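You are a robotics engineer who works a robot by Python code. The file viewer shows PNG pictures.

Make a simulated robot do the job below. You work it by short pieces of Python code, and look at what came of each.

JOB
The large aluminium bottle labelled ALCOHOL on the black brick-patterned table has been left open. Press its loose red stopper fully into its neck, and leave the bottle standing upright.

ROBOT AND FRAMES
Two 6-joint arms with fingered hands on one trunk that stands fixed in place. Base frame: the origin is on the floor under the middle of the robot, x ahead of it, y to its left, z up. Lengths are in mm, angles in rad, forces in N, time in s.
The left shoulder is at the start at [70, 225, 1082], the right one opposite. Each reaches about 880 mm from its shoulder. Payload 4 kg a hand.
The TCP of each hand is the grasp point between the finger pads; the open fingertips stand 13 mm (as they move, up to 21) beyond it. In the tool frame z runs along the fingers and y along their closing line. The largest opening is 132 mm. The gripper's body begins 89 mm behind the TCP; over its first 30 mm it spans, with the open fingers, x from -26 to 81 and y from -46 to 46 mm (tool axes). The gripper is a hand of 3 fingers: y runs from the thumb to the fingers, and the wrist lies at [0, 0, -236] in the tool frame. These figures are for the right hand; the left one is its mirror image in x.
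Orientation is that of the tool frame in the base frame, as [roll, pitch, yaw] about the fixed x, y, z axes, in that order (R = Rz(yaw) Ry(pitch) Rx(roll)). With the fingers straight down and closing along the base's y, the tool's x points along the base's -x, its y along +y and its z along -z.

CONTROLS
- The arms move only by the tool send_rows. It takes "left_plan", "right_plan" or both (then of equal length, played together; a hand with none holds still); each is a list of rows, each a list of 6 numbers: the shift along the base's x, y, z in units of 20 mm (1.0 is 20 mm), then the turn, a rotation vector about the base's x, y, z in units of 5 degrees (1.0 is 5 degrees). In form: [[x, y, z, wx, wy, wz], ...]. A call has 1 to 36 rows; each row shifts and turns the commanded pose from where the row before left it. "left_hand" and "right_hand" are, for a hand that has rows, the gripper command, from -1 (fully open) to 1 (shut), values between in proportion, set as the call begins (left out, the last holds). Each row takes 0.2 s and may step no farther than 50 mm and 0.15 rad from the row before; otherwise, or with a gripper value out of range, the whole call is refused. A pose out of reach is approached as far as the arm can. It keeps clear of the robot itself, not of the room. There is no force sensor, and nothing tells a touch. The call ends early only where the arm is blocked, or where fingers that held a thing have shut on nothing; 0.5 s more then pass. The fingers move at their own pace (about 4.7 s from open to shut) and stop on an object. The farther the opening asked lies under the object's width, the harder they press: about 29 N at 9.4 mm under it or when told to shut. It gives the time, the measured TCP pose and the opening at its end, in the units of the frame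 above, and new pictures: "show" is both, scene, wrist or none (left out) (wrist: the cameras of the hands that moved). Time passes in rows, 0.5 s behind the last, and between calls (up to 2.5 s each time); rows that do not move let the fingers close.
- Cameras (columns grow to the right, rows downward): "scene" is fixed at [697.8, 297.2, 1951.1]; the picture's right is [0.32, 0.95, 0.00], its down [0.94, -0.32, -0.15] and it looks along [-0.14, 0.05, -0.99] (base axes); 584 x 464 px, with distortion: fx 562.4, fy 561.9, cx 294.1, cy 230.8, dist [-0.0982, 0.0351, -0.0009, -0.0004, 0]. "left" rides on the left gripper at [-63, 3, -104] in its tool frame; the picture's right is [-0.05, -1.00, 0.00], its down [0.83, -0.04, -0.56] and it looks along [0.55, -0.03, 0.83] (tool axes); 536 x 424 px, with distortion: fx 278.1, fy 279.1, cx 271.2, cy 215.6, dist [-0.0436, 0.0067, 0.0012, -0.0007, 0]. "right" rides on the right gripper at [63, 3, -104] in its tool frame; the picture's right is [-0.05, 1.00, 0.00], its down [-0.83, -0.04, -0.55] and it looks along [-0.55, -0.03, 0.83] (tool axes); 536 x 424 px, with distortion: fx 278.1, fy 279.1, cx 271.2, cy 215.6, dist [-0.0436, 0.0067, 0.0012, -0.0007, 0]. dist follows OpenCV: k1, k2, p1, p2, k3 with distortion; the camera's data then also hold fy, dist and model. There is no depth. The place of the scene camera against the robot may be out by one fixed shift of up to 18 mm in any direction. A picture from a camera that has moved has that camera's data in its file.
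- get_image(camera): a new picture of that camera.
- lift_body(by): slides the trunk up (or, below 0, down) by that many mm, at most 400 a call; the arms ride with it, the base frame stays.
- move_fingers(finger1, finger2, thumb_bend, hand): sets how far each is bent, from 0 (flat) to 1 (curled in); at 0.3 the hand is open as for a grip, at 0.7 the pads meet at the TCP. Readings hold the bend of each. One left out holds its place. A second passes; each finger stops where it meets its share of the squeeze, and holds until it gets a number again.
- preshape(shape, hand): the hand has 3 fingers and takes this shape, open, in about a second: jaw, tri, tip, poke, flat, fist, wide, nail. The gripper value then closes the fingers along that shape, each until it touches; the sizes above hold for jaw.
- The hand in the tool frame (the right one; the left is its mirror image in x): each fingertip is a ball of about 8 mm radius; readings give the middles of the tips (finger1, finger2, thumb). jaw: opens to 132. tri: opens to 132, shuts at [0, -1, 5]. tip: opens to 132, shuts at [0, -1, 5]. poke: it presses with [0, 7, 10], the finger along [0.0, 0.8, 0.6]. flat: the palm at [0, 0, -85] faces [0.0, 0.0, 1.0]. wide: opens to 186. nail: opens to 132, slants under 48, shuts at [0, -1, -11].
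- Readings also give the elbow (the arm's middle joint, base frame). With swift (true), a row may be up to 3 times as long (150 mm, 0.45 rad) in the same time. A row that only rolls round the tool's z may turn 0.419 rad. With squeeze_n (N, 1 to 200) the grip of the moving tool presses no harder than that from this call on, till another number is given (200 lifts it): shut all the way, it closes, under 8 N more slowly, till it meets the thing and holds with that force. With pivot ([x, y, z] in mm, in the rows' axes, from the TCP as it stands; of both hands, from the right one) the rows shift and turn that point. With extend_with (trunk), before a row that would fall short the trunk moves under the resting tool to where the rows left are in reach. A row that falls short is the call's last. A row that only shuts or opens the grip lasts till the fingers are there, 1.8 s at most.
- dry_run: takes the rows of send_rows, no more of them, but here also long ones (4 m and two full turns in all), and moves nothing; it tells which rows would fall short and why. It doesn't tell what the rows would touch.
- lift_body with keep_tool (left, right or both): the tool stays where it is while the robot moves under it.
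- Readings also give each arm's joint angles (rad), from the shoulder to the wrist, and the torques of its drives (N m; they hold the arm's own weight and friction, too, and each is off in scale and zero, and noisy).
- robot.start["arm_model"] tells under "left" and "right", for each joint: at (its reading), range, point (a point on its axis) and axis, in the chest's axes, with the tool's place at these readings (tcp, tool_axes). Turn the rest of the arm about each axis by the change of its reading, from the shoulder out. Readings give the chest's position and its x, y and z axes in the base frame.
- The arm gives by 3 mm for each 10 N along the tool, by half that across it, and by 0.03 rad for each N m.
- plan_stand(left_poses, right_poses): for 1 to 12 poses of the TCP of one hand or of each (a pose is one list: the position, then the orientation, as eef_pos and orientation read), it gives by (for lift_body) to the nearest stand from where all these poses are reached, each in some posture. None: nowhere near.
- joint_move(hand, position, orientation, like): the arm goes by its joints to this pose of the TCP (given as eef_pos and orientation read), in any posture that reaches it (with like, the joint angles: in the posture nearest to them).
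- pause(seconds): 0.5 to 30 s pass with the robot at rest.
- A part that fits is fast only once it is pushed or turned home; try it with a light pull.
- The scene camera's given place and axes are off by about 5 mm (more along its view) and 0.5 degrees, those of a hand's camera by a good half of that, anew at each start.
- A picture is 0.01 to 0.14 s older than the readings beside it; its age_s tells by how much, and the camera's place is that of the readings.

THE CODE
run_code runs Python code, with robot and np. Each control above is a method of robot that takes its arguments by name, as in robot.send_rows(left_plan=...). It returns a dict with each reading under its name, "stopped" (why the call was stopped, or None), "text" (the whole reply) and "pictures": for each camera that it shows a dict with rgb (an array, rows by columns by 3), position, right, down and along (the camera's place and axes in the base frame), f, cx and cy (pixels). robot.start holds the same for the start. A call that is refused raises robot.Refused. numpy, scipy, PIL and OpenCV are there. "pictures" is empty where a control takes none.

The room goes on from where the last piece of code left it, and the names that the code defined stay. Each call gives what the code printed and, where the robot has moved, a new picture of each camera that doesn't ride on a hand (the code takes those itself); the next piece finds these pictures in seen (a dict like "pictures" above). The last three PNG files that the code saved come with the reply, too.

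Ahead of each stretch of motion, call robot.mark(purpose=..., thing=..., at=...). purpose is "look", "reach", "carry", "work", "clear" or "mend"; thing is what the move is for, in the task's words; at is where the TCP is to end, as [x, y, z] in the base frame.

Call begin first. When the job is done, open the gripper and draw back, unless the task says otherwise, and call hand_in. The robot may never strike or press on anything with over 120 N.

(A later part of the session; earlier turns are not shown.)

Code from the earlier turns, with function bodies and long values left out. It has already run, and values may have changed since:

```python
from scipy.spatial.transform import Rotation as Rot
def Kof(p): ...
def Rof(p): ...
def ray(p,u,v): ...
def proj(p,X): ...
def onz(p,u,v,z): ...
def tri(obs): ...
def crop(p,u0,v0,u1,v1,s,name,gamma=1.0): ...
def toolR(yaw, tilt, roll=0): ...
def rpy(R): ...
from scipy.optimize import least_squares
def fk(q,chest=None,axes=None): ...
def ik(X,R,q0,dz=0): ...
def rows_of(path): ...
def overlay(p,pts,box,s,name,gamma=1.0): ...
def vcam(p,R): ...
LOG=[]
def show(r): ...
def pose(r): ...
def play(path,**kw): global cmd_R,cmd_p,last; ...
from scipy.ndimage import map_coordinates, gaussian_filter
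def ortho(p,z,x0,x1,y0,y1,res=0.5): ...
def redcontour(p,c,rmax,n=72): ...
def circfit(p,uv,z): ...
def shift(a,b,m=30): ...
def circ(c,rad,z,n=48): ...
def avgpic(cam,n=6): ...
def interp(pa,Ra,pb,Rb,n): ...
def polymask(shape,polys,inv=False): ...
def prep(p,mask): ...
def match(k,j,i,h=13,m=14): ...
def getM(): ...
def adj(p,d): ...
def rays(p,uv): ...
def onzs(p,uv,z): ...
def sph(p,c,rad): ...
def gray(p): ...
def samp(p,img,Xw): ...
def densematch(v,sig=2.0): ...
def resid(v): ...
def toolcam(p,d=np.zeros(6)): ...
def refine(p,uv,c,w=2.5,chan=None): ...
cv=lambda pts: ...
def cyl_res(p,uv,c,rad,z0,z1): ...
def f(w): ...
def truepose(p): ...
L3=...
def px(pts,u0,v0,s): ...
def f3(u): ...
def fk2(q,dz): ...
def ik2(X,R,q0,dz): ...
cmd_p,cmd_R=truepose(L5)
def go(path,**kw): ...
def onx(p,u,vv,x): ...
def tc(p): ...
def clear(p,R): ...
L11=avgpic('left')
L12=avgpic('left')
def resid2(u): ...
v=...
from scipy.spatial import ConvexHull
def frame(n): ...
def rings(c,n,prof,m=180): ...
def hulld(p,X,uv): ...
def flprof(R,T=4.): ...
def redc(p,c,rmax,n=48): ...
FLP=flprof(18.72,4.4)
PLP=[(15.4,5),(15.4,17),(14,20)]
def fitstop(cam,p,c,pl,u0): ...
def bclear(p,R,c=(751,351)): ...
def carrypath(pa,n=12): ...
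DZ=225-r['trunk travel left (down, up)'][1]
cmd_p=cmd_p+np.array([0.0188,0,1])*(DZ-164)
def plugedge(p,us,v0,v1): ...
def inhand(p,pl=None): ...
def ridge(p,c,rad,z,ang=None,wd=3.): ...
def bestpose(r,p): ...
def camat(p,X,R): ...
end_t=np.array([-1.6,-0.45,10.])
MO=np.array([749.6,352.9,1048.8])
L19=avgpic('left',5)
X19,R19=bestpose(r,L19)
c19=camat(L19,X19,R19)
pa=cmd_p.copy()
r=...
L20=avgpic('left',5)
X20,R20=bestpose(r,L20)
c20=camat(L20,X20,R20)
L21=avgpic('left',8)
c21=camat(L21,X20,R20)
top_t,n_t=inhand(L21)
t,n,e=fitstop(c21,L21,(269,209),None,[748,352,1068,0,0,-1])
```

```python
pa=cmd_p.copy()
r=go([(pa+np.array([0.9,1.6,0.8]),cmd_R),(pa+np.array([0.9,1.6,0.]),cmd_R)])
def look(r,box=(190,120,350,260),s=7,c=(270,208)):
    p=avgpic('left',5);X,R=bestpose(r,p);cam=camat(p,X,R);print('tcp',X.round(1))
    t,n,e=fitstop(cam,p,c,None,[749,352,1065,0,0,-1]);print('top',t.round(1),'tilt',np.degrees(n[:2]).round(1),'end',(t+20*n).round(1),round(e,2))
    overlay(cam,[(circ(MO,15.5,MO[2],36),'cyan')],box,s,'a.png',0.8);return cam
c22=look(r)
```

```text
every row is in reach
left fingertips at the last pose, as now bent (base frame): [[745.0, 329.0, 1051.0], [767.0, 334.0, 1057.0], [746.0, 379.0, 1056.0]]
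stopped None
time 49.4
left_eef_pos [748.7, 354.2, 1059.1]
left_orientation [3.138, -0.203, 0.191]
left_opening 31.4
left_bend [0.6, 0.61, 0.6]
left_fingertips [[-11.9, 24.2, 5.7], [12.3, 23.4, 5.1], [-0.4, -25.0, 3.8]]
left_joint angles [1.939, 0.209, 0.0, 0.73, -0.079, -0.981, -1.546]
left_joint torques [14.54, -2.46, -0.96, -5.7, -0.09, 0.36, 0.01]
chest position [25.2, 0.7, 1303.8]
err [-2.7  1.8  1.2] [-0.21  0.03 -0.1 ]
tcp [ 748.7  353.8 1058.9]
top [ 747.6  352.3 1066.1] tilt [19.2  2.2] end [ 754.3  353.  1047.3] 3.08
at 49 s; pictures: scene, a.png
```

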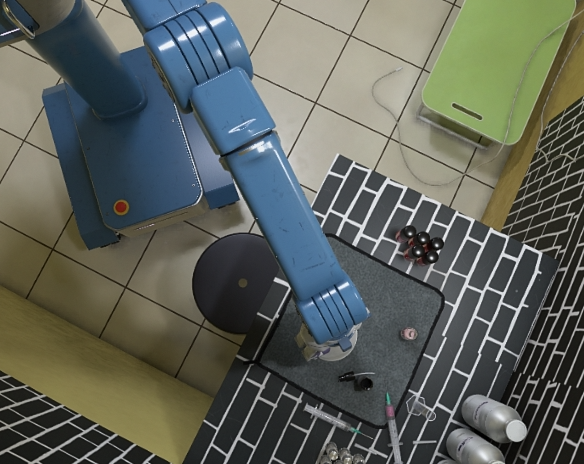

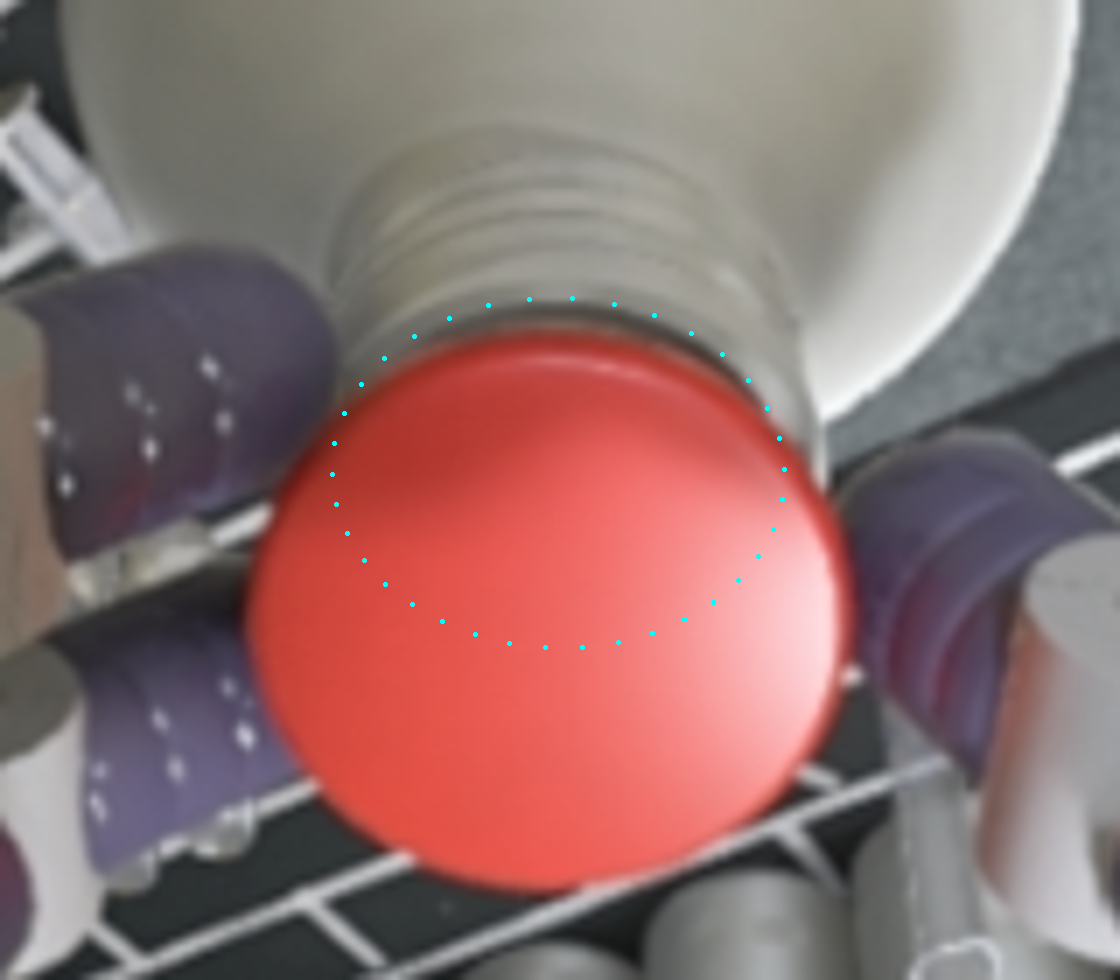

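```python
def redc(p,c,rmax,n=48):
    a=p['rgb'].astype(float);m=(a[...,0]-(a[...,1]+a[...,2])/2)/(a.sum(2)+40)
    out=[]
    for t in np.linspace(0,2*np.pi,n,endpoint=False):
        rr=np.arange(0,rmax,.1);u=map_coordinates(m,[c[1]+rr*np.sin(t),c[0]+rr*np.cos(t)],order=1)
        idx=np.where(u[:500]>.1)[0]
        if len(idx)==0 or idx[-1]<100: continue
        j0=idx[-1];hi=u[j0-45:j0].max();lo=u[j0+15:j0+30].mean();k=j0-45+u[j0-45:j0].argmax()
        j=k+np.argmax(u[k:]<(hi+lo)/2);out.append([c[0]+rr[j]*np.cos(t),c[1]+rr[j]*np.sin(t)])
    return np.array(out)
for cam in (c21,c22):
    t,n,e=fitstop(cam,cam,(269,208),None,[749,352,1065,0,0,-1]);print('top',t.round(1),'tilt',np.degrees(n[:2]).round(1),'end',(t+20*n).round(1),round(e,2))
overlay(c22,[(rings(t,n,FLP[::3],30),'lime'),(rings(t,n,PLP[1:],30),'yellow'),(circ(MO,15.5,MO[2],36),'cyan')],(190,120,350,260),7,'a.png',0.8)
```

```text
top [ 746.8  351.5 1068.7] tilt [ 7.1 -0.6] end [ 749.2  351.3 1048.8] 1.53
top [ 746.3  352.2 1067.8] tilt [16.   2.1] end [ 751.8  352.9 1048.6] 1.64
at 49 s; pictures: a.png
```

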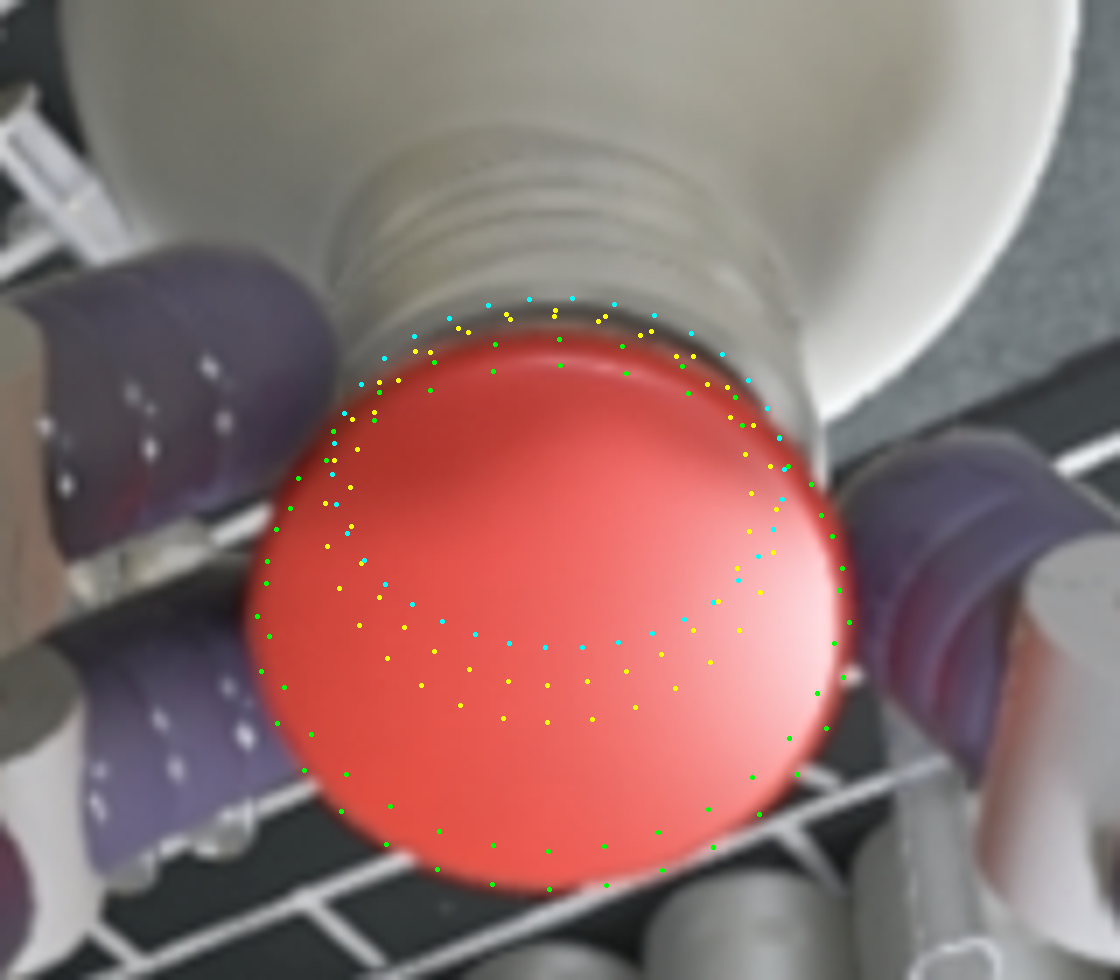

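```python
r=robot.move_fingers(finger2=0.582,thumb_bend=0.594,hand='left');show(r);last=r;LOG.append(r)
c23=look(r,c=(269,204))
```

```text
stopped None
time 50.3
left_eef_pos [748.7, 354.2, 1059.2]
left_orientation [3.138, -0.203, 0.191]
left_opening 37.4
left_bend [0.6, 0.58, 0.58]
left_fingertips [[-11.9, 24.2, 5.7], [11.8, 27.8, 5.8], [-0.1, -26.9, 4.2]]
left_joint angles [1.939, 0.209, 0.0, 0.731, -0.08, -0.981, -1.546]
left_joint torques [14.62, -3.04, -0.91, -5.92, -0.08, 0.27, 0.03]
chest position [25.2, 0.7, 1303.8]
tcp [ 748.5  353.8 1058.8]
top [ 745.7  353.1 1065.5] tilt [16.7  0.7] end [ 751.5  353.3 1046.3] 0.45
at 50 s; pictures: scene, a.png
```

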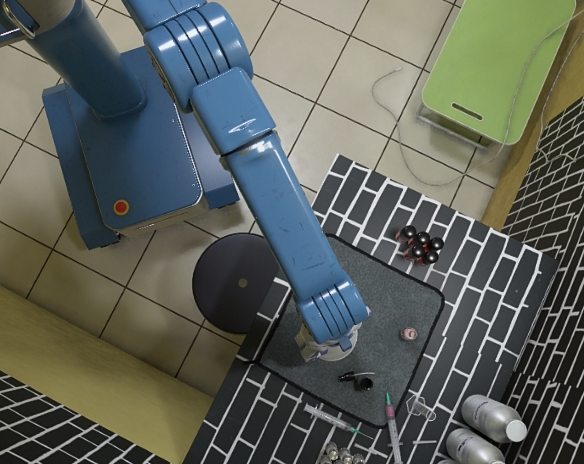

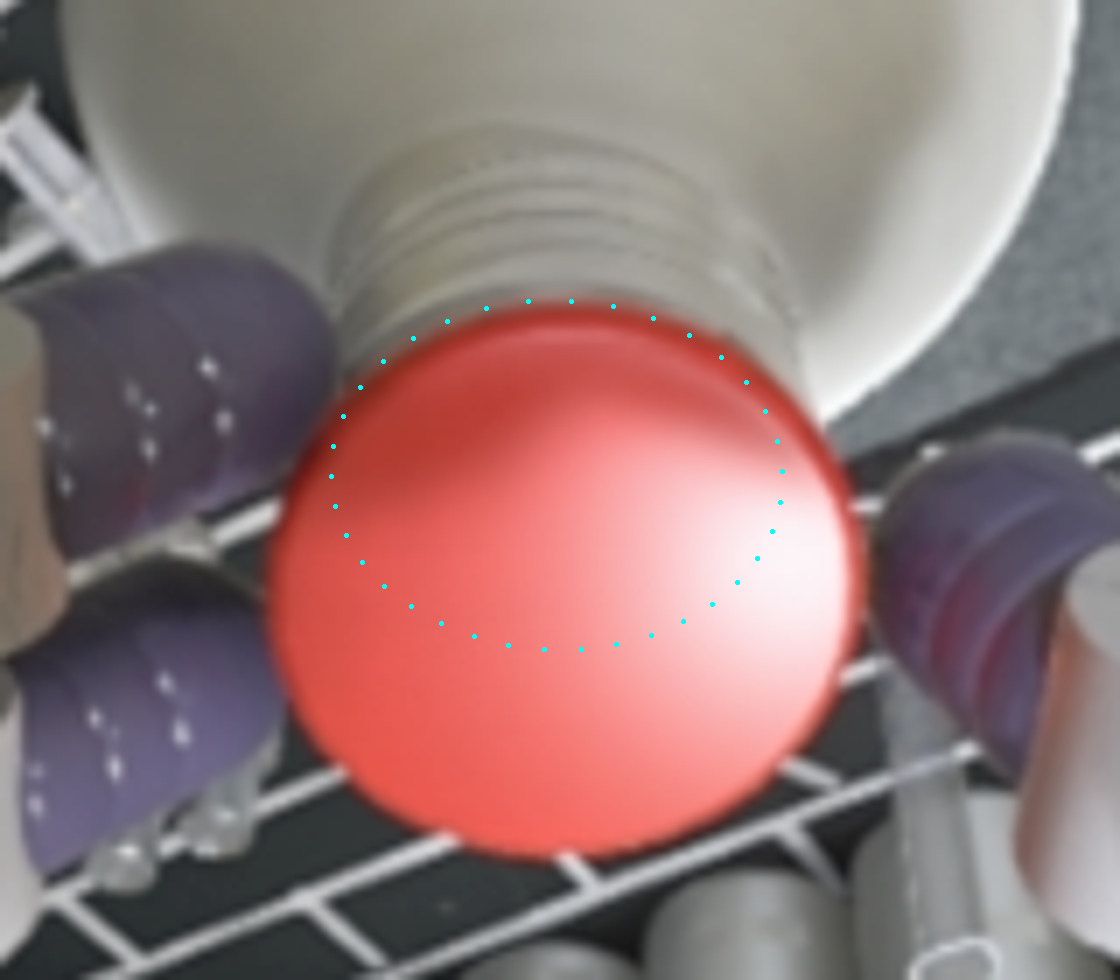

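```python
H=Rot.from_euler('z',11,degrees=True).as_matrix()
Rq=toolR(11,15.5,145);m_t=np.array([-6.4,-0.4,4.6])
OFF=np.array([-1.8,1.7,2.0])
def ptcp(fw,z,lat=0.): return np.r_[MO[:2],z]+H@np.array([fw,lat,0])-Rq@m_t
robot.mark(purpose='work',thing='red stopper',at=[float(x) for x in ptcp(0,1061).round()])
pa=cmd_p.copy()
r=go([(pa+[0,0,z],cmd_R) for z in (0,2,12,24,28)],left_hand=0.34)
c24=look(r,box=(190,80,350,240),s=6,c=(271,168))
```

```text
every row is in reach
left fingertips at the last pose, as now bent (base frame): [[745.0, 329.0, 1079.0], [768.0, 329.0, 1085.0], [746.0, 381.0, 1084.0]]
stopped None
time 51.9
left_eef_pos [751.6, 353.5, 1087.9]
left_orientation [-3.141, -0.197, 0.192]
left_opening 44.1
left_bend [0.57, 0.57, 0.57]
left_fingertips [[-11.9, 29.2, 5.1], [11.3, 29.8, 5.1], [0.4, -30.6, 4.3]]
left_joint angles [1.969, 0.206, 0.0, 0.693, -0.084, -1.052, -1.545]
left_joint torques [14.56, -3.42, -0.92, -5.71, -0.12, 0.23, 0.08]
chest position [25.5, 0.8, 1303.8]
err [0.2 1.1 2. ] [-0.05  0.41  0.01]
tcp [ 751.   353.5 1088.1]
top [ 744.7  351.8 1064. ] tilt [28.4 14.4] end [ 754.6  356.9 1047.3] 3.03
at 52 s; pictures: scene, a.png
```

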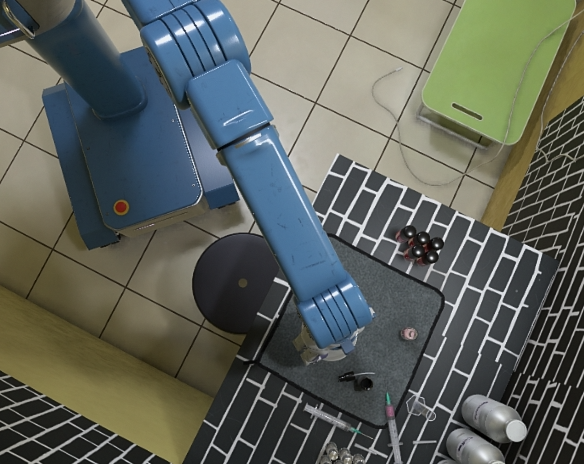

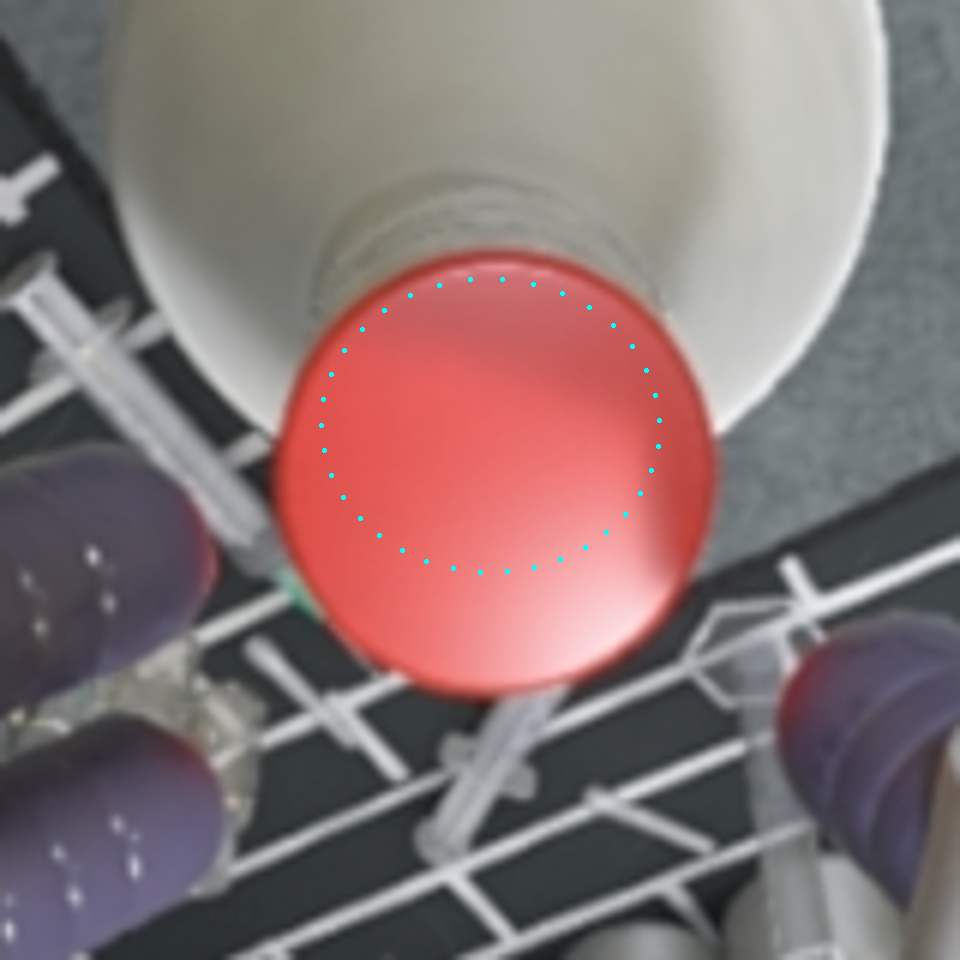

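```python
def redfit(cam,u0,its=3,show_=True):
    a=cam['rgb'].astype(float);m=(a[...,0]-(a[...,1]+a[...,2])/2)
    u=np.array(u0,float)
    for it in range(its):
        P2=proj(cam,rings(u[:3],np.r_[u[3:5],-1],FLP));hp=P2[ConvexHull(P2).vertices][::3];c=hp.mean(0);wd=[7,4,3.5][min(it,2)];uv=[]
        for q in hp:
            d=(q-c)/np.linalg.norm(q-c);s=np.arange(-wd,wd,.1);pts=q+s[:,None]*d
            pr=map_coordinates(m,[pts[:,1],pts[:,0]],order=3);g=np.gradient(gaussian_filter(pr,5))
            if g.min()<-1.2: uv.append(pts[g.argmin()])
        uv=np.array(uv)
        s=least_squares(lambda u:hulld(cam,rings(u[:3],np.r_[u[3:5],-1],FLP),uv),u,loss='soft_l1',f_scale=.3,x_scale=[1,1,1,.03,.03]);u=s.x
    n=np.r_[u[3:5],-1];n/=np.linalg.norm(n)
    if show_: print('top',u[:3].round(1),'rel',((u[:3]-MO)@H).round(1),'tilt',np.degrees(np.arcsin((n@H)[:2])).round(1),'end rel',((u[:3]+20*n-MO)@H).round(1),np.std(s.fun).round(2),len(uv))
    return u[:3],n
redfit(adj(L12,v[6:12]),[524.5,470.2,820,0,0]);redfit(adj(L11,v[6:12]),[524.5,470.2,820,0,0]);redfit(adj(L3,v[6:12]),[523.4,480.7,820,0,0])
redfit(c21,[746.8,351.5,1068.7,.1,0]);redfit(c22,[746.3,352.2,1067.8,.3,0]);redfit(c23,[745.7,353,1065.5,.3,0])
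t,n=redfit(c24,[745.7,353,1065.5,.3,0])
overlay(c24,[(rings(t,n,FLP[::3],30),'lime'),(rings(t,n,PLP[1:],30),'yellow'),(circ(MO,15.5,MO[2],36),'cyan'),(circ(MO,18.2,MO[2]-19,36),'blue')],(190,80,350,240),6,'a.png',0.8)
overlay(c19,[(circ(MO,15.5,MO[2],36),'cyan'),(circ(MO,18.2,MO[2]-19,36),'blue')],(190,110,350,270),6,'b.png',0.8)
```

```text
top [524.9 470.9 819. ] rel [-198.   158.7 -229.8] tilt [ 0.6 -0.9] end rel [-197.8  158.4 -249.8] 0.25 61
top [524.1 471.3 819.8] rel [-198.7  159.3 -229. ] tilt [ 0.3 -1.7] end rel [-198.6  158.7 -249. ] 0.2 61
top [524.3 481.1 818.6] rel [-196.7  168.9 -230.2] tilt [0.8 0.1] end rel [-196.4  168.9 -250.2] 0.61 62
top [ 748.3  351.7 1066.8] rel [-1.5 -0.9 18. ] tilt [ 8.5 -2. ] end rel [ 1.4 -1.6 -1.8] 0.23 61
top [ 747.7  352.4 1066. ] rel [-1.9 -0.1 17.2] tilt [17.7 -0.2] end rel [ 4.1 -0.2 -1.8] 0.19 61
top [ 746.6  353.4 1064. ] rel [-2.8  1.  15.2] tilt [16.8 -3.8] end rel [ 2.9 -0.3 -3.9] 0.18 61
top [ 745.4  352.8 1062.3] rel [-4.1  0.7 13.5] tilt [30.8 -4.1] end rel [ 6.1 -0.7 -3.6] 0.17 60
at 52 s; pictures: a.png, b.png
```

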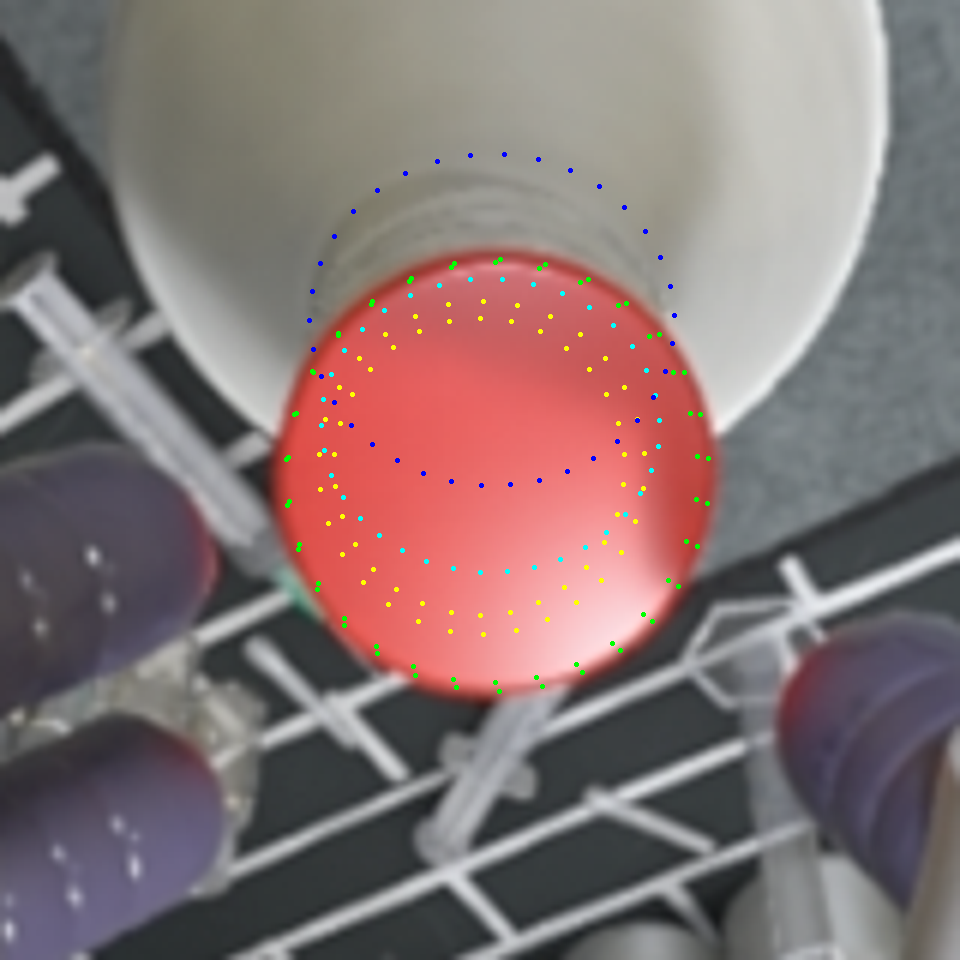

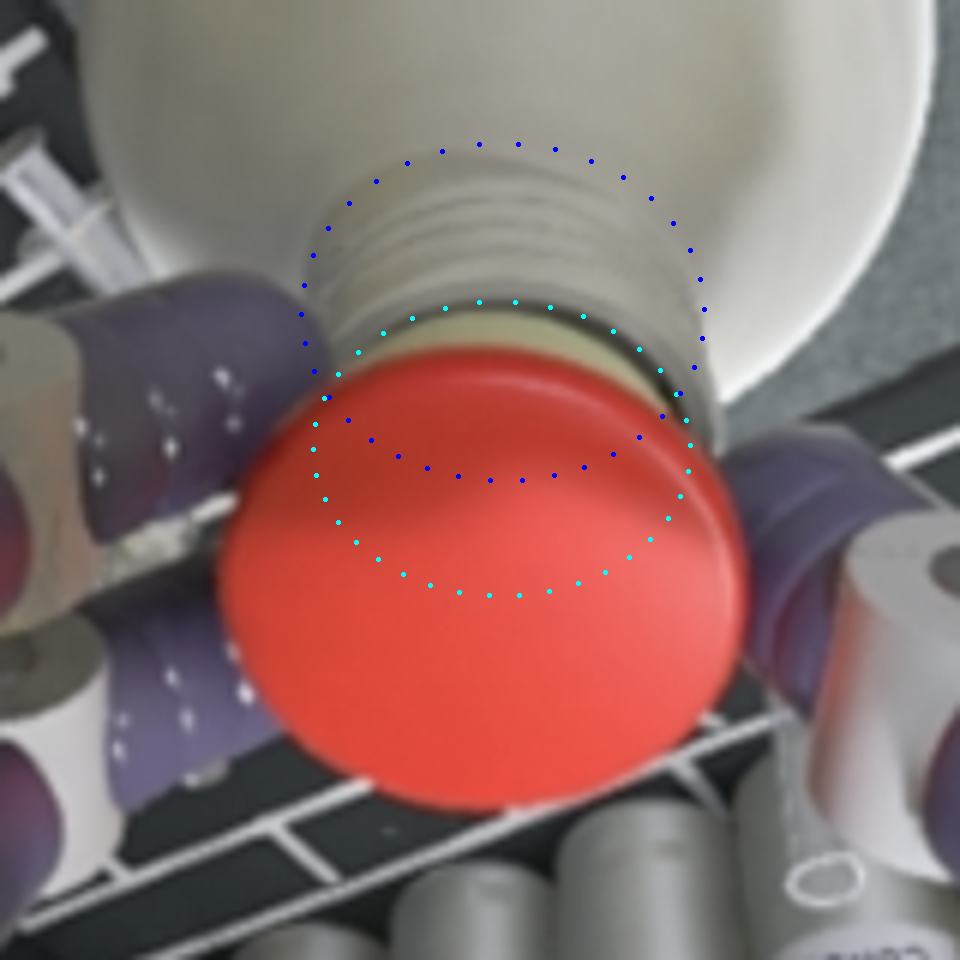

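```python
Rq=toolR(11,17,145);OFF=np.array([-0.8,1.5,2.0])
pb=ptcp(2.0,33,0.3)-OFF;print(pb,cmd_p)
pth=interp(cmd_p,cmd_R,pb,Rq,8);pth=[(p+[0,0,3*np.sin(np.pi*(i+1)/8)],R) for i,(p,R) in enumerate(pth)]
r=go(pth,left_hand=1,squeeze_n=200)
def tipsrel(r,X,R): return ((X+np.array(r['left_fingertips'])@R.T-MO)@H).round(1)
U=[745.4,352.8,1062.3,.5,0]
def look(r,box=(180,90,360,260),s=6,u0=None):
    global U
    p=avgpic('left',5);X,R=bestpose(r,p);cam=camat(p,X,R);print('tcp',X.round(1),'cmd err',(X-cmd_p-OFF).round(1));print(tipsrel(r,X,R))
    pts=[(circ(MO,18.2,MO[2]-18,36),'blue')]
    try:
        t,n=redfit(cam,U if u0 is None else u0,4);U=[*t,*(n[:2]/-n[2])];pts.append((rings(t,n,FLP[::3],24),'lime'))
    except Exception as e: print(e)
    overlay(cam,pts,box,s,'a.png',0.8);return cam
c25=look(r)
```

```text
[755.48465351 356.09977409  36.99886092] [ 751.42757289  352.40122817 1085.94223642]
left hand would fall short: row 1, 2, 3, 4, 5, 6, 7, 8 (row 1: the arm is stretched; short by 33.0 mm and 0.017 rad; no clear posture reaches the last pose from here; with extend_with the robot looks for a place from which the rows are in reach)
left fingertips at the last pose, as now bent (base frame): [[769.0, 329.0, 36.0], [784.0, 346.0, 42.0], [734.0, 379.0, 30.0]]
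Traceback (most recent call last):
  File "code52", line 5, in <module>
    r=go(pth,left_hand=1,squeeze_n=200)
  File "code25", line 15, in go
    assert 'every row' in t
           ^^^^^^^^^^^^^^^^
AssertionError
at 52 s; pictures: scene
```

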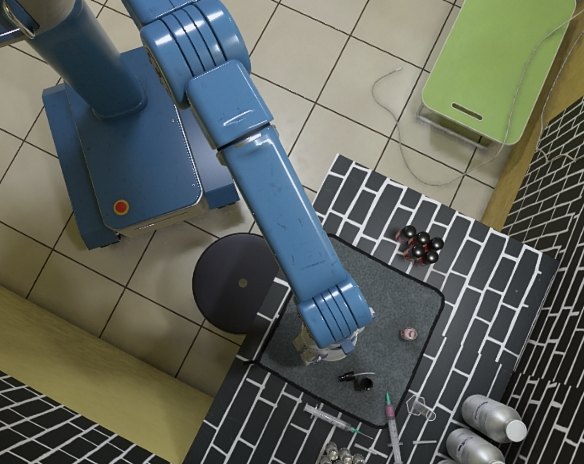

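```python
def ptcp(fw,z,lat=0.): return MO+H@np.array([fw,lat,z])-Rq@m_t
pb=ptcp(2.0,34,0.3)-OFF;print(pb,cmd_p);assert np.linalg.norm(pb-cmd_p)<15
pth=interp(cmd_p,cmd_R,pb,Rq,8);pth=[(p+[0,0,3*np.sin(np.pi*(i+1)/8)],R) for i,(p,R) in enumerate(pth)]
r=go(pth,left_hand=1,squeeze_n=200)
def tipsrel(r,X,R): return ((X+np.array(r['left_fingertips'])@R.T-MO)@H).round(1)
U=[745.4,352.8,1062.3,.5,0]
def look(r,box=(180,90,360,260),s=6,u0=None):
    global U
    p=avgpic('left',5);X,R=bestpose(r,p);cam=camat(p,X,R);print('tcp',X.round(1),'cmd err',(X-cmd_p-OFF).round(1));print(tipsrel(r,X,R))
    pts=[(circ(MO,18.2,MO[2]-18,36),'blue')]
    try:
        t,n=redfit(cam,U if u0 is None else u0,4);U=[*t,*(n[:2]/-n[2])];pts.append((rings(t,n,FLP[::3],24),'lime'))
    except Exception as e: print(e)
    overlay(cam,pts,box,s,'a.png',0.8);return cam
c25=look(r)
```

```text
[ 755.48465351  356.09977409 1086.79886092] [ 751.42757289  352.40122817 1085.94223642]
every row is in reach
left fingertips at the last pose, as now bent (base frame): [[769.0, 329.0, 1086.0], [784.0, 346.0, 1092.0], [734.0, 379.0, 1080.0]]
stopped None
time 54.0
left_eef_pos [753.1, 358.0, 1089.7]
left_orientation [2.972, -0.24, 0.832]
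left_opening 2.7
left_bend [0.66, 0.71, 0.69]
left_fingertips [[-12.2, 14.8, 5.7], [11.7, 4.8, 4.8], [-0.1, -9.0, 3.5]]
left_joint angles [2.061, 0.22, 0.0, 0.888, -0.131, -0.853, -0.899]
left_joint torques [13.69, -3.86, -0.94, -6.05, -0.13, 0.26, -0.01]
chest position [25.1, 0.8, 1303.8]
err [-2.4  1.9  2.9] [0.07 0.24 0.51]
tcp [ 753.1  358.  1089.3] cmd err [-1.6  0.4  0.5]
[[  4.8 -14.8  34.5]
 [ 17.6   7.2  39.4]
 [  0.4  11.6  35.6]]
top [ 745.1  353.3 1061.7] rel [-4.4  1.2 12.9] tilt [25.4 -4.9] end rel [ 4.2 -0.5 -5.1] 0.67 58
at 54 s; pictures: scene, a.png
```

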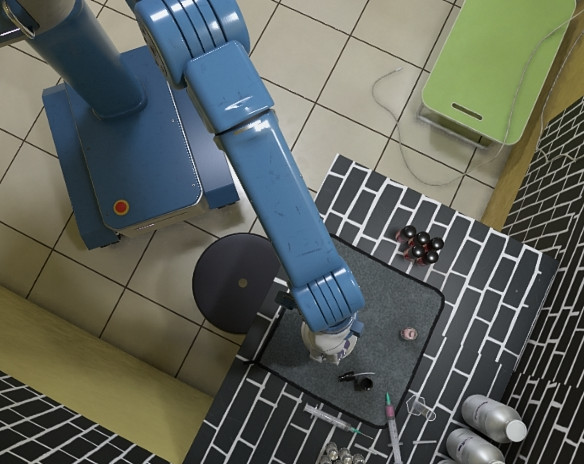

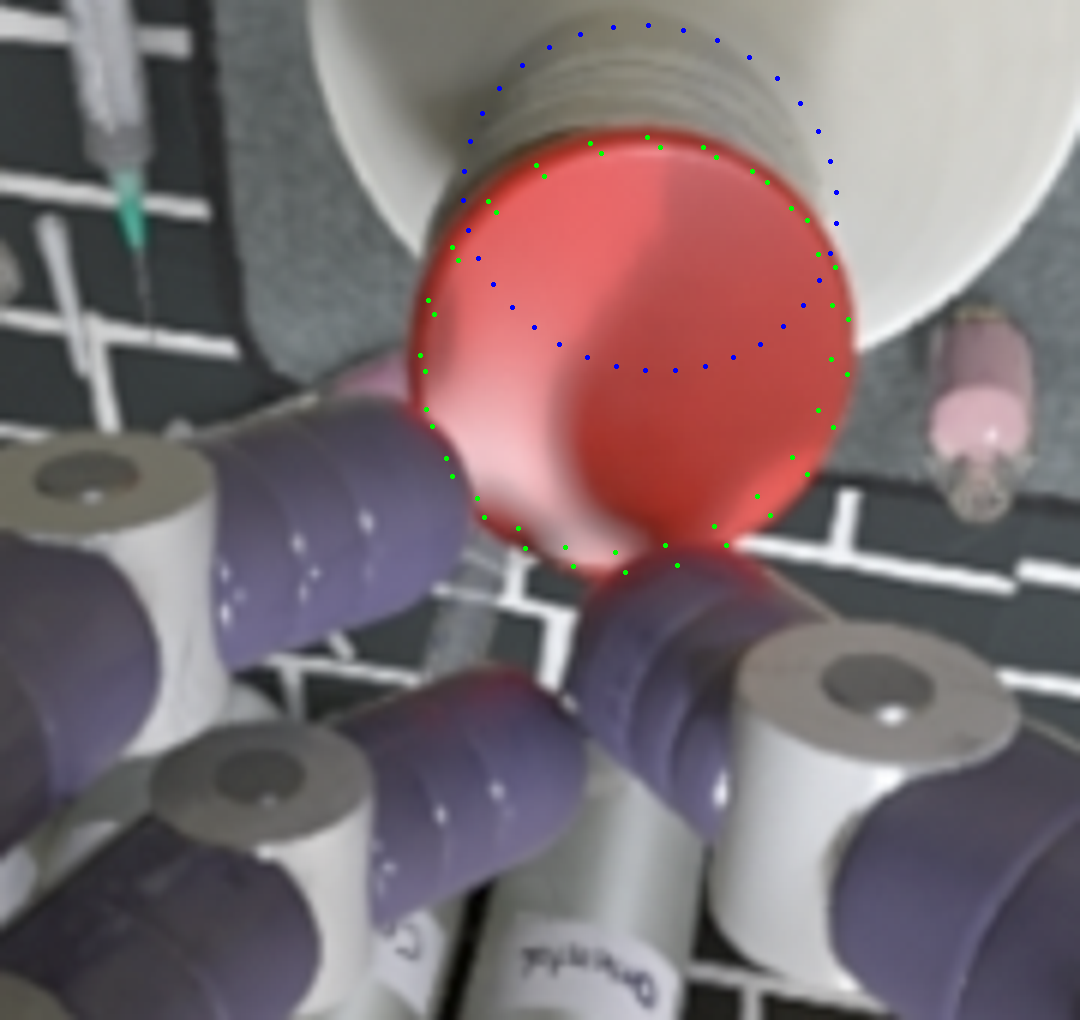

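```python
p=avgpic('left',5);crop(p,150,90,400,290,4,'a.png',0.8)
```

```text
at 54 s; pictures: a.png
```

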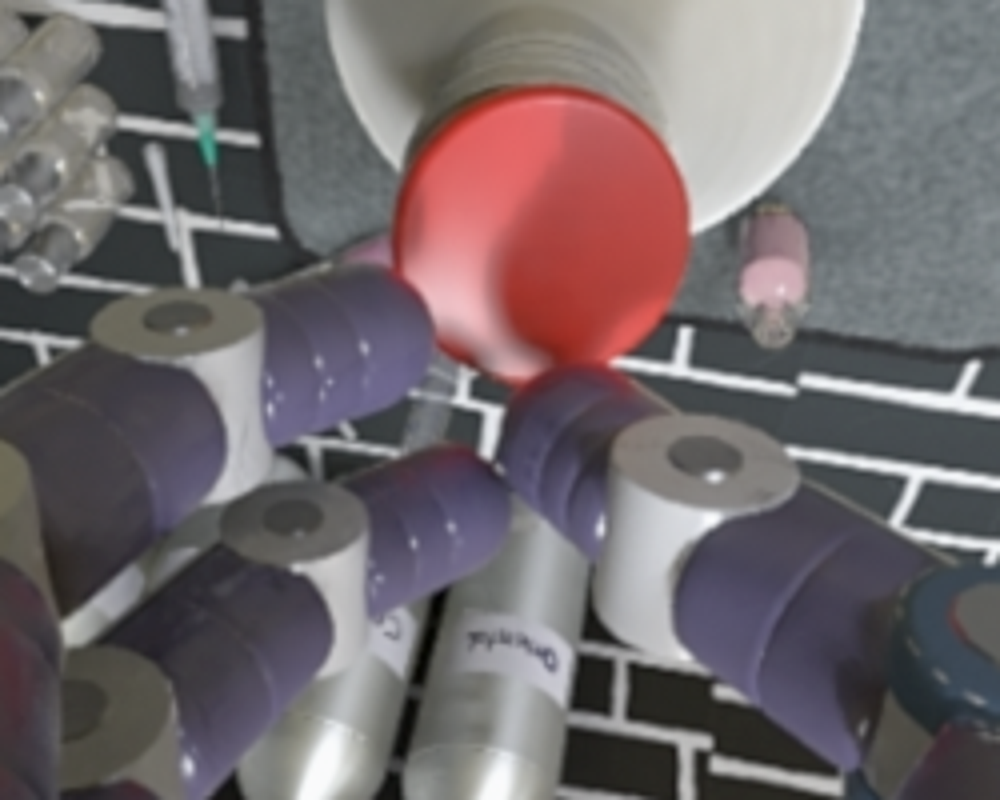

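```python
r=robot.move_fingers(finger1=0.715,hand='left');show(r);last=r;LOG.append(r)
c26=look(r)
```

```text
stopped None
time 54.9
left_eef_pos [753.2, 357.9, 1089.6]
left_orientation [2.974, -0.242, 0.831]
left_opening 4.0
left_bend [0.71, 0.71, 0.69]
left_fingertips [[-11.7, 6.5, 4.1], [11.8, 3.7, 5.0], [-0.1, -9.0, 3.5]]
left_joint angles [2.061, 0.218, 0.0, 0.888, -0.133, -0.853, -0.901]
left_joint torques [14.18, -3.38, -0.93, -5.86, -0.06, 0.34, 0.05]
chest position [25.2, 0.7, 1303.8]
tcp [ 753.2  357.7 1089.3] cmd err [-1.4  0.1  0.5]
[[ 0.2 -8.  34.8]
 [17.2  7.8 39.1]
 [ 0.4 11.3 35.6]]
top [ 744.6  352.8 1063. ] rel [-4.9  0.8 14.2] tilt [24.6 -6.7] end rel [ 3.4 -1.5 -3.9] 0.49 47
at 55 s; pictures: scene, a.png
```

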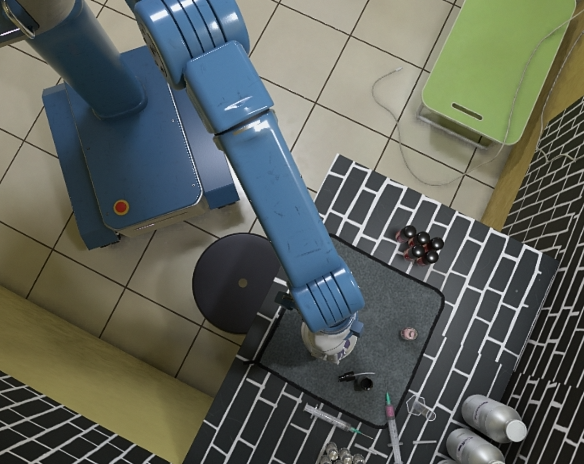

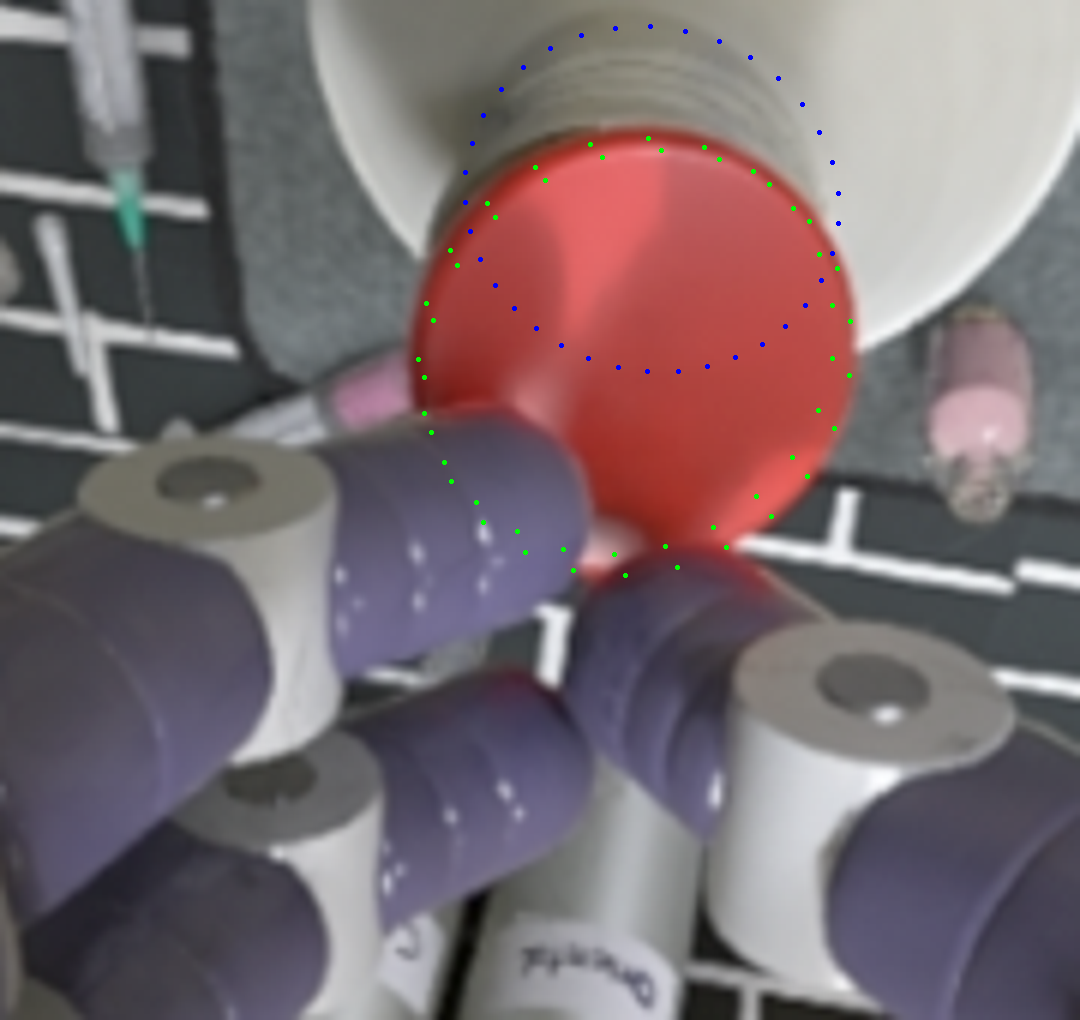

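```python
base_cmd=cmd_p.copy();base_rel=np.array([0.3,1.65,35.])
def at(fw,lat,z): return (base_cmd+H@(np.array([fw,lat,z])-base_rel),Rq)
tau0=np.array(last['left_joint torques'])
def force(r):
    p,R,pts,ax=fk2(r['left_joint angles'],DZ);idx=[0,1,3,4,5];J=np.array([np.cross(ax[i],p-pts[i])/1000 for i in idx])
    return (-np.linalg.lstsq(J,(np.array(r['left_joint torques'])-tau0)[idx],rcond=None)[0]@H).round(1)
r=go([at(2.5,.8,30),at(3,.7,26.5),at(3.5,.7,24.5),at(5.5,.6,24),at(7.5,.4,23),at(8,.3,21.5)])
print('force',force(r));c27=look(r,u0=[749,353,1065,.1,0])
```

```text
every row is in reach
left fingertips at the last pose, as now bent (base frame): [[759.0, 346.0, 1069.0], [774.0, 364.0, 1074.0], [757.0, 365.0, 1070.0]]
stopped None
time 56.6
left_eef_pos [760.7, 357.7, 1079.3]
left_orientation [2.972, -0.246, 0.829]
left_opening 3.6
left_bend [0.71, 0.71, 0.69]
left_fingertips [[-12.1, 5.0, 3.4], [11.8, 3.7, 5.0], [-0.1, -9.0, 3.5]]
left_joint angles [2.005, 0.211, 0.0, 0.815, -0.115, -0.867, -0.908]
left_joint torques [11.29, -2.84, -0.83, -3.77, -0.03, 0.16, -0.04]
chest position [24.0, -0.9, 1304.0]
err [-2.6  1.5  6. ] [0.33 0.   0.34]
force [ 0.7 -0.4  4.3]
tcp [ 761.2  357.5 1078.8] cmd err [-1.3 -0.2  3.5]
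[[ 6.6 -8.7 24.6]
 [25.   6.1 28.7]
 [ 8.2  9.6 25.2]]
top [ 749.9  353.2 1060.6] rel [ 0.3  0.2 11.8] tilt [18.3 -4.9] end rel [ 6.6 -1.5 -7.1] 0.22 38
at 57 s; pictures: scene, a.png
```

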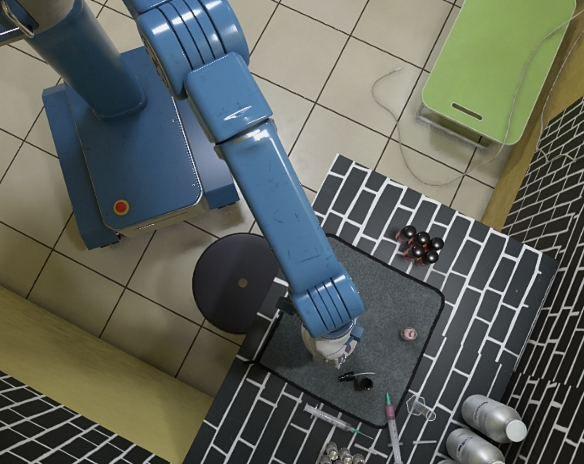

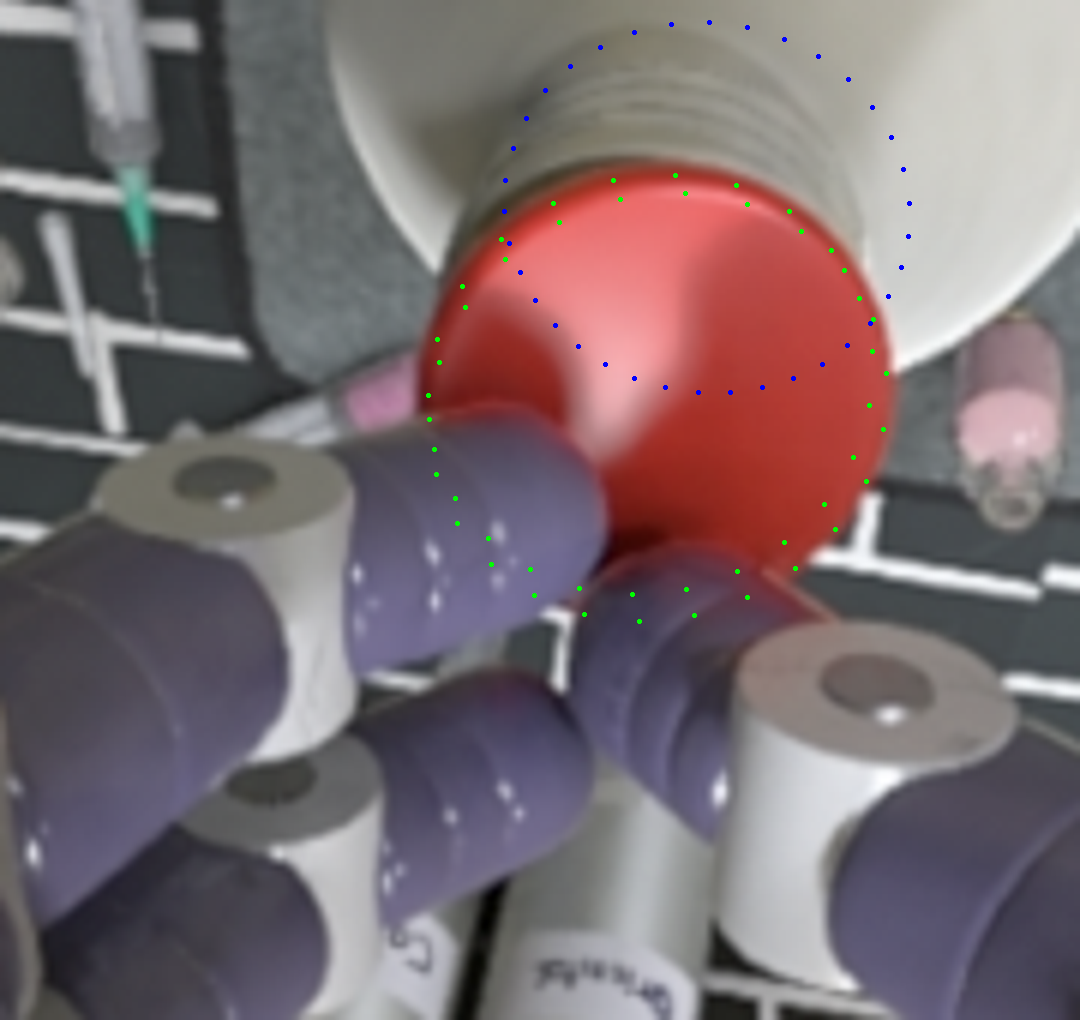

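```python
r=go([at(5.5,.4,23),at(4,.5,25.5),at(4.5,.5,29),at(8,.5,30)])
print('force',force(r));c28=look(r,u0=[746,353,1062,.35,0])
```

```text
every row is in reach
left fingertips at the last pose, as now bent (base frame): [[759.0, 347.0, 1078.0], [774.0, 365.0, 1082.0], [757.0, 365.0, 1078.0]]
stopped None
time 58.5
left_eef_pos [762.6, 359.5, 1083.5]
left_orientation [2.975, -0.24, 0.828]
left_opening 3.9
left_bend [0.71, 0.71, 0.69]
left_fingertips [[-12.0, 6.4, 3.3], [11.8, 3.7, 5.0], [-0.1, -9.0, 3.5]]
left_joint angles [2.005, 0.213, 0.0, 0.796, -0.11, -0.894, -0.915]
left_joint torques [14.34, -3.75, -0.89, -6.42, -0.04, 0.28, 0.08]
chest position [24.7, 0.7, 1303.6]
err [-0.7  3.1  1.7] [0.19 0.36 0.32]
force [-0.8  0.5 -0.1]
tcp [ 762.   359.  1083.6] cmd err [-0.5  1.1 -0.2]
[[ 8.4 -8.5 29.8]
 [26.   7.4 33.4]
 [ 9.3 10.9 30. ]]
top [ 745.9  354.7 1061.9] rel [-3.3  2.4 13.1] tilt [15.7 -4.8] end rel [ 2.1  0.8 -6.1] 0.56 49
at 58 s; pictures: scene, a.png
```

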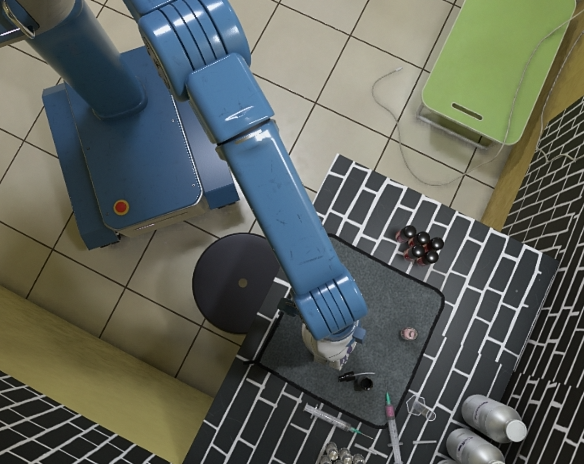

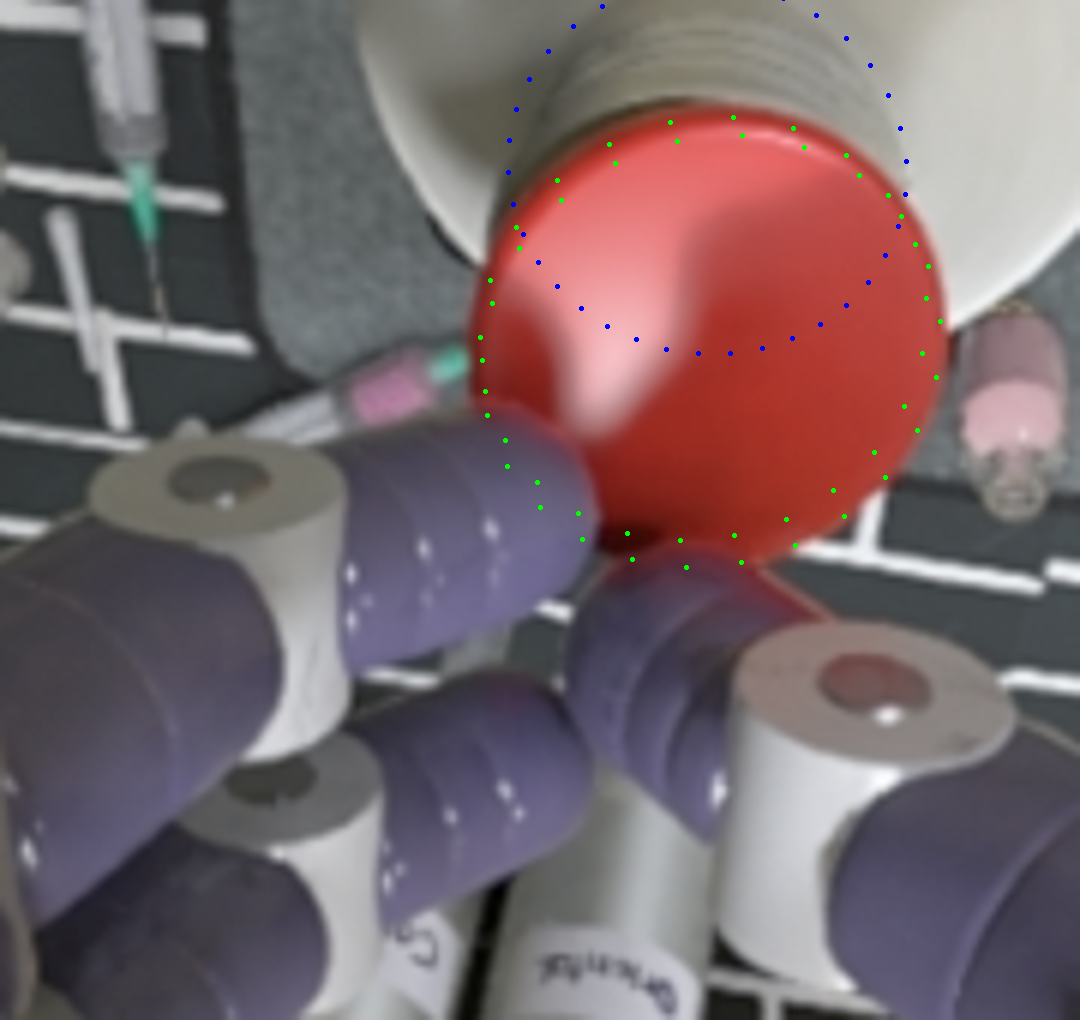

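```python
r=go([at(6.3,1.3,26.5),at(6.3,1.3,24),at(6.7,1.3,21.5),at(7.2,1.2,19),at(7.7,1.1,16.5)])
print('force',force(r));c29=look(r,u0=[747,353.5,1061,.2,0])
```

```text
every row is in reach
left fingertips at the last pose, as now bent (base frame): [[759.0, 347.0, 1064.0], [774.0, 365.0, 1069.0], [756.0, 366.0, 1065.0]]
stopped None
time 60.0
left_eef_pos [761.6, 358.2, 1078.7]
left_orientation [2.965, -0.249, 0.83]
left_opening 2.3
left_bend [0.72, 0.71, 0.71]
left_fingertips [[-12.0, 5.2, 3.8], [11.8, 3.7, 5.0], [-0.1, -7.7, 2.5]]
left_joint angles [2.0, 0.215, 0.0, 0.808, -0.108, -0.866, -0.916]
left_joint torques [7.86, -2.25, -0.92, -1.27, -0.03, -0.71, -0.05]
chest position [21.4, -1.0, 1304.0]
err [-1.3  1.2 10.4] [ 0.19 -0.4   0.3 ]
force [ 3.5 -1.   8.5]
tcp [ 762.2  358.4 1078.4] cmd err [ 0.1 -0.1  8.2]
[[ 8.  -8.2 24. ]
 [26.1  6.8 28.4]
 [ 9.8  9.2 25.9]]
top [ 748.5  353.8 1060. ] rel [-0.9  1.1 11.2] tilt [16.8 -4.6] end rel [ 4.8 -0.5 -7.9] 0.22 42
at 60 s; pictures: scene, a.png
```

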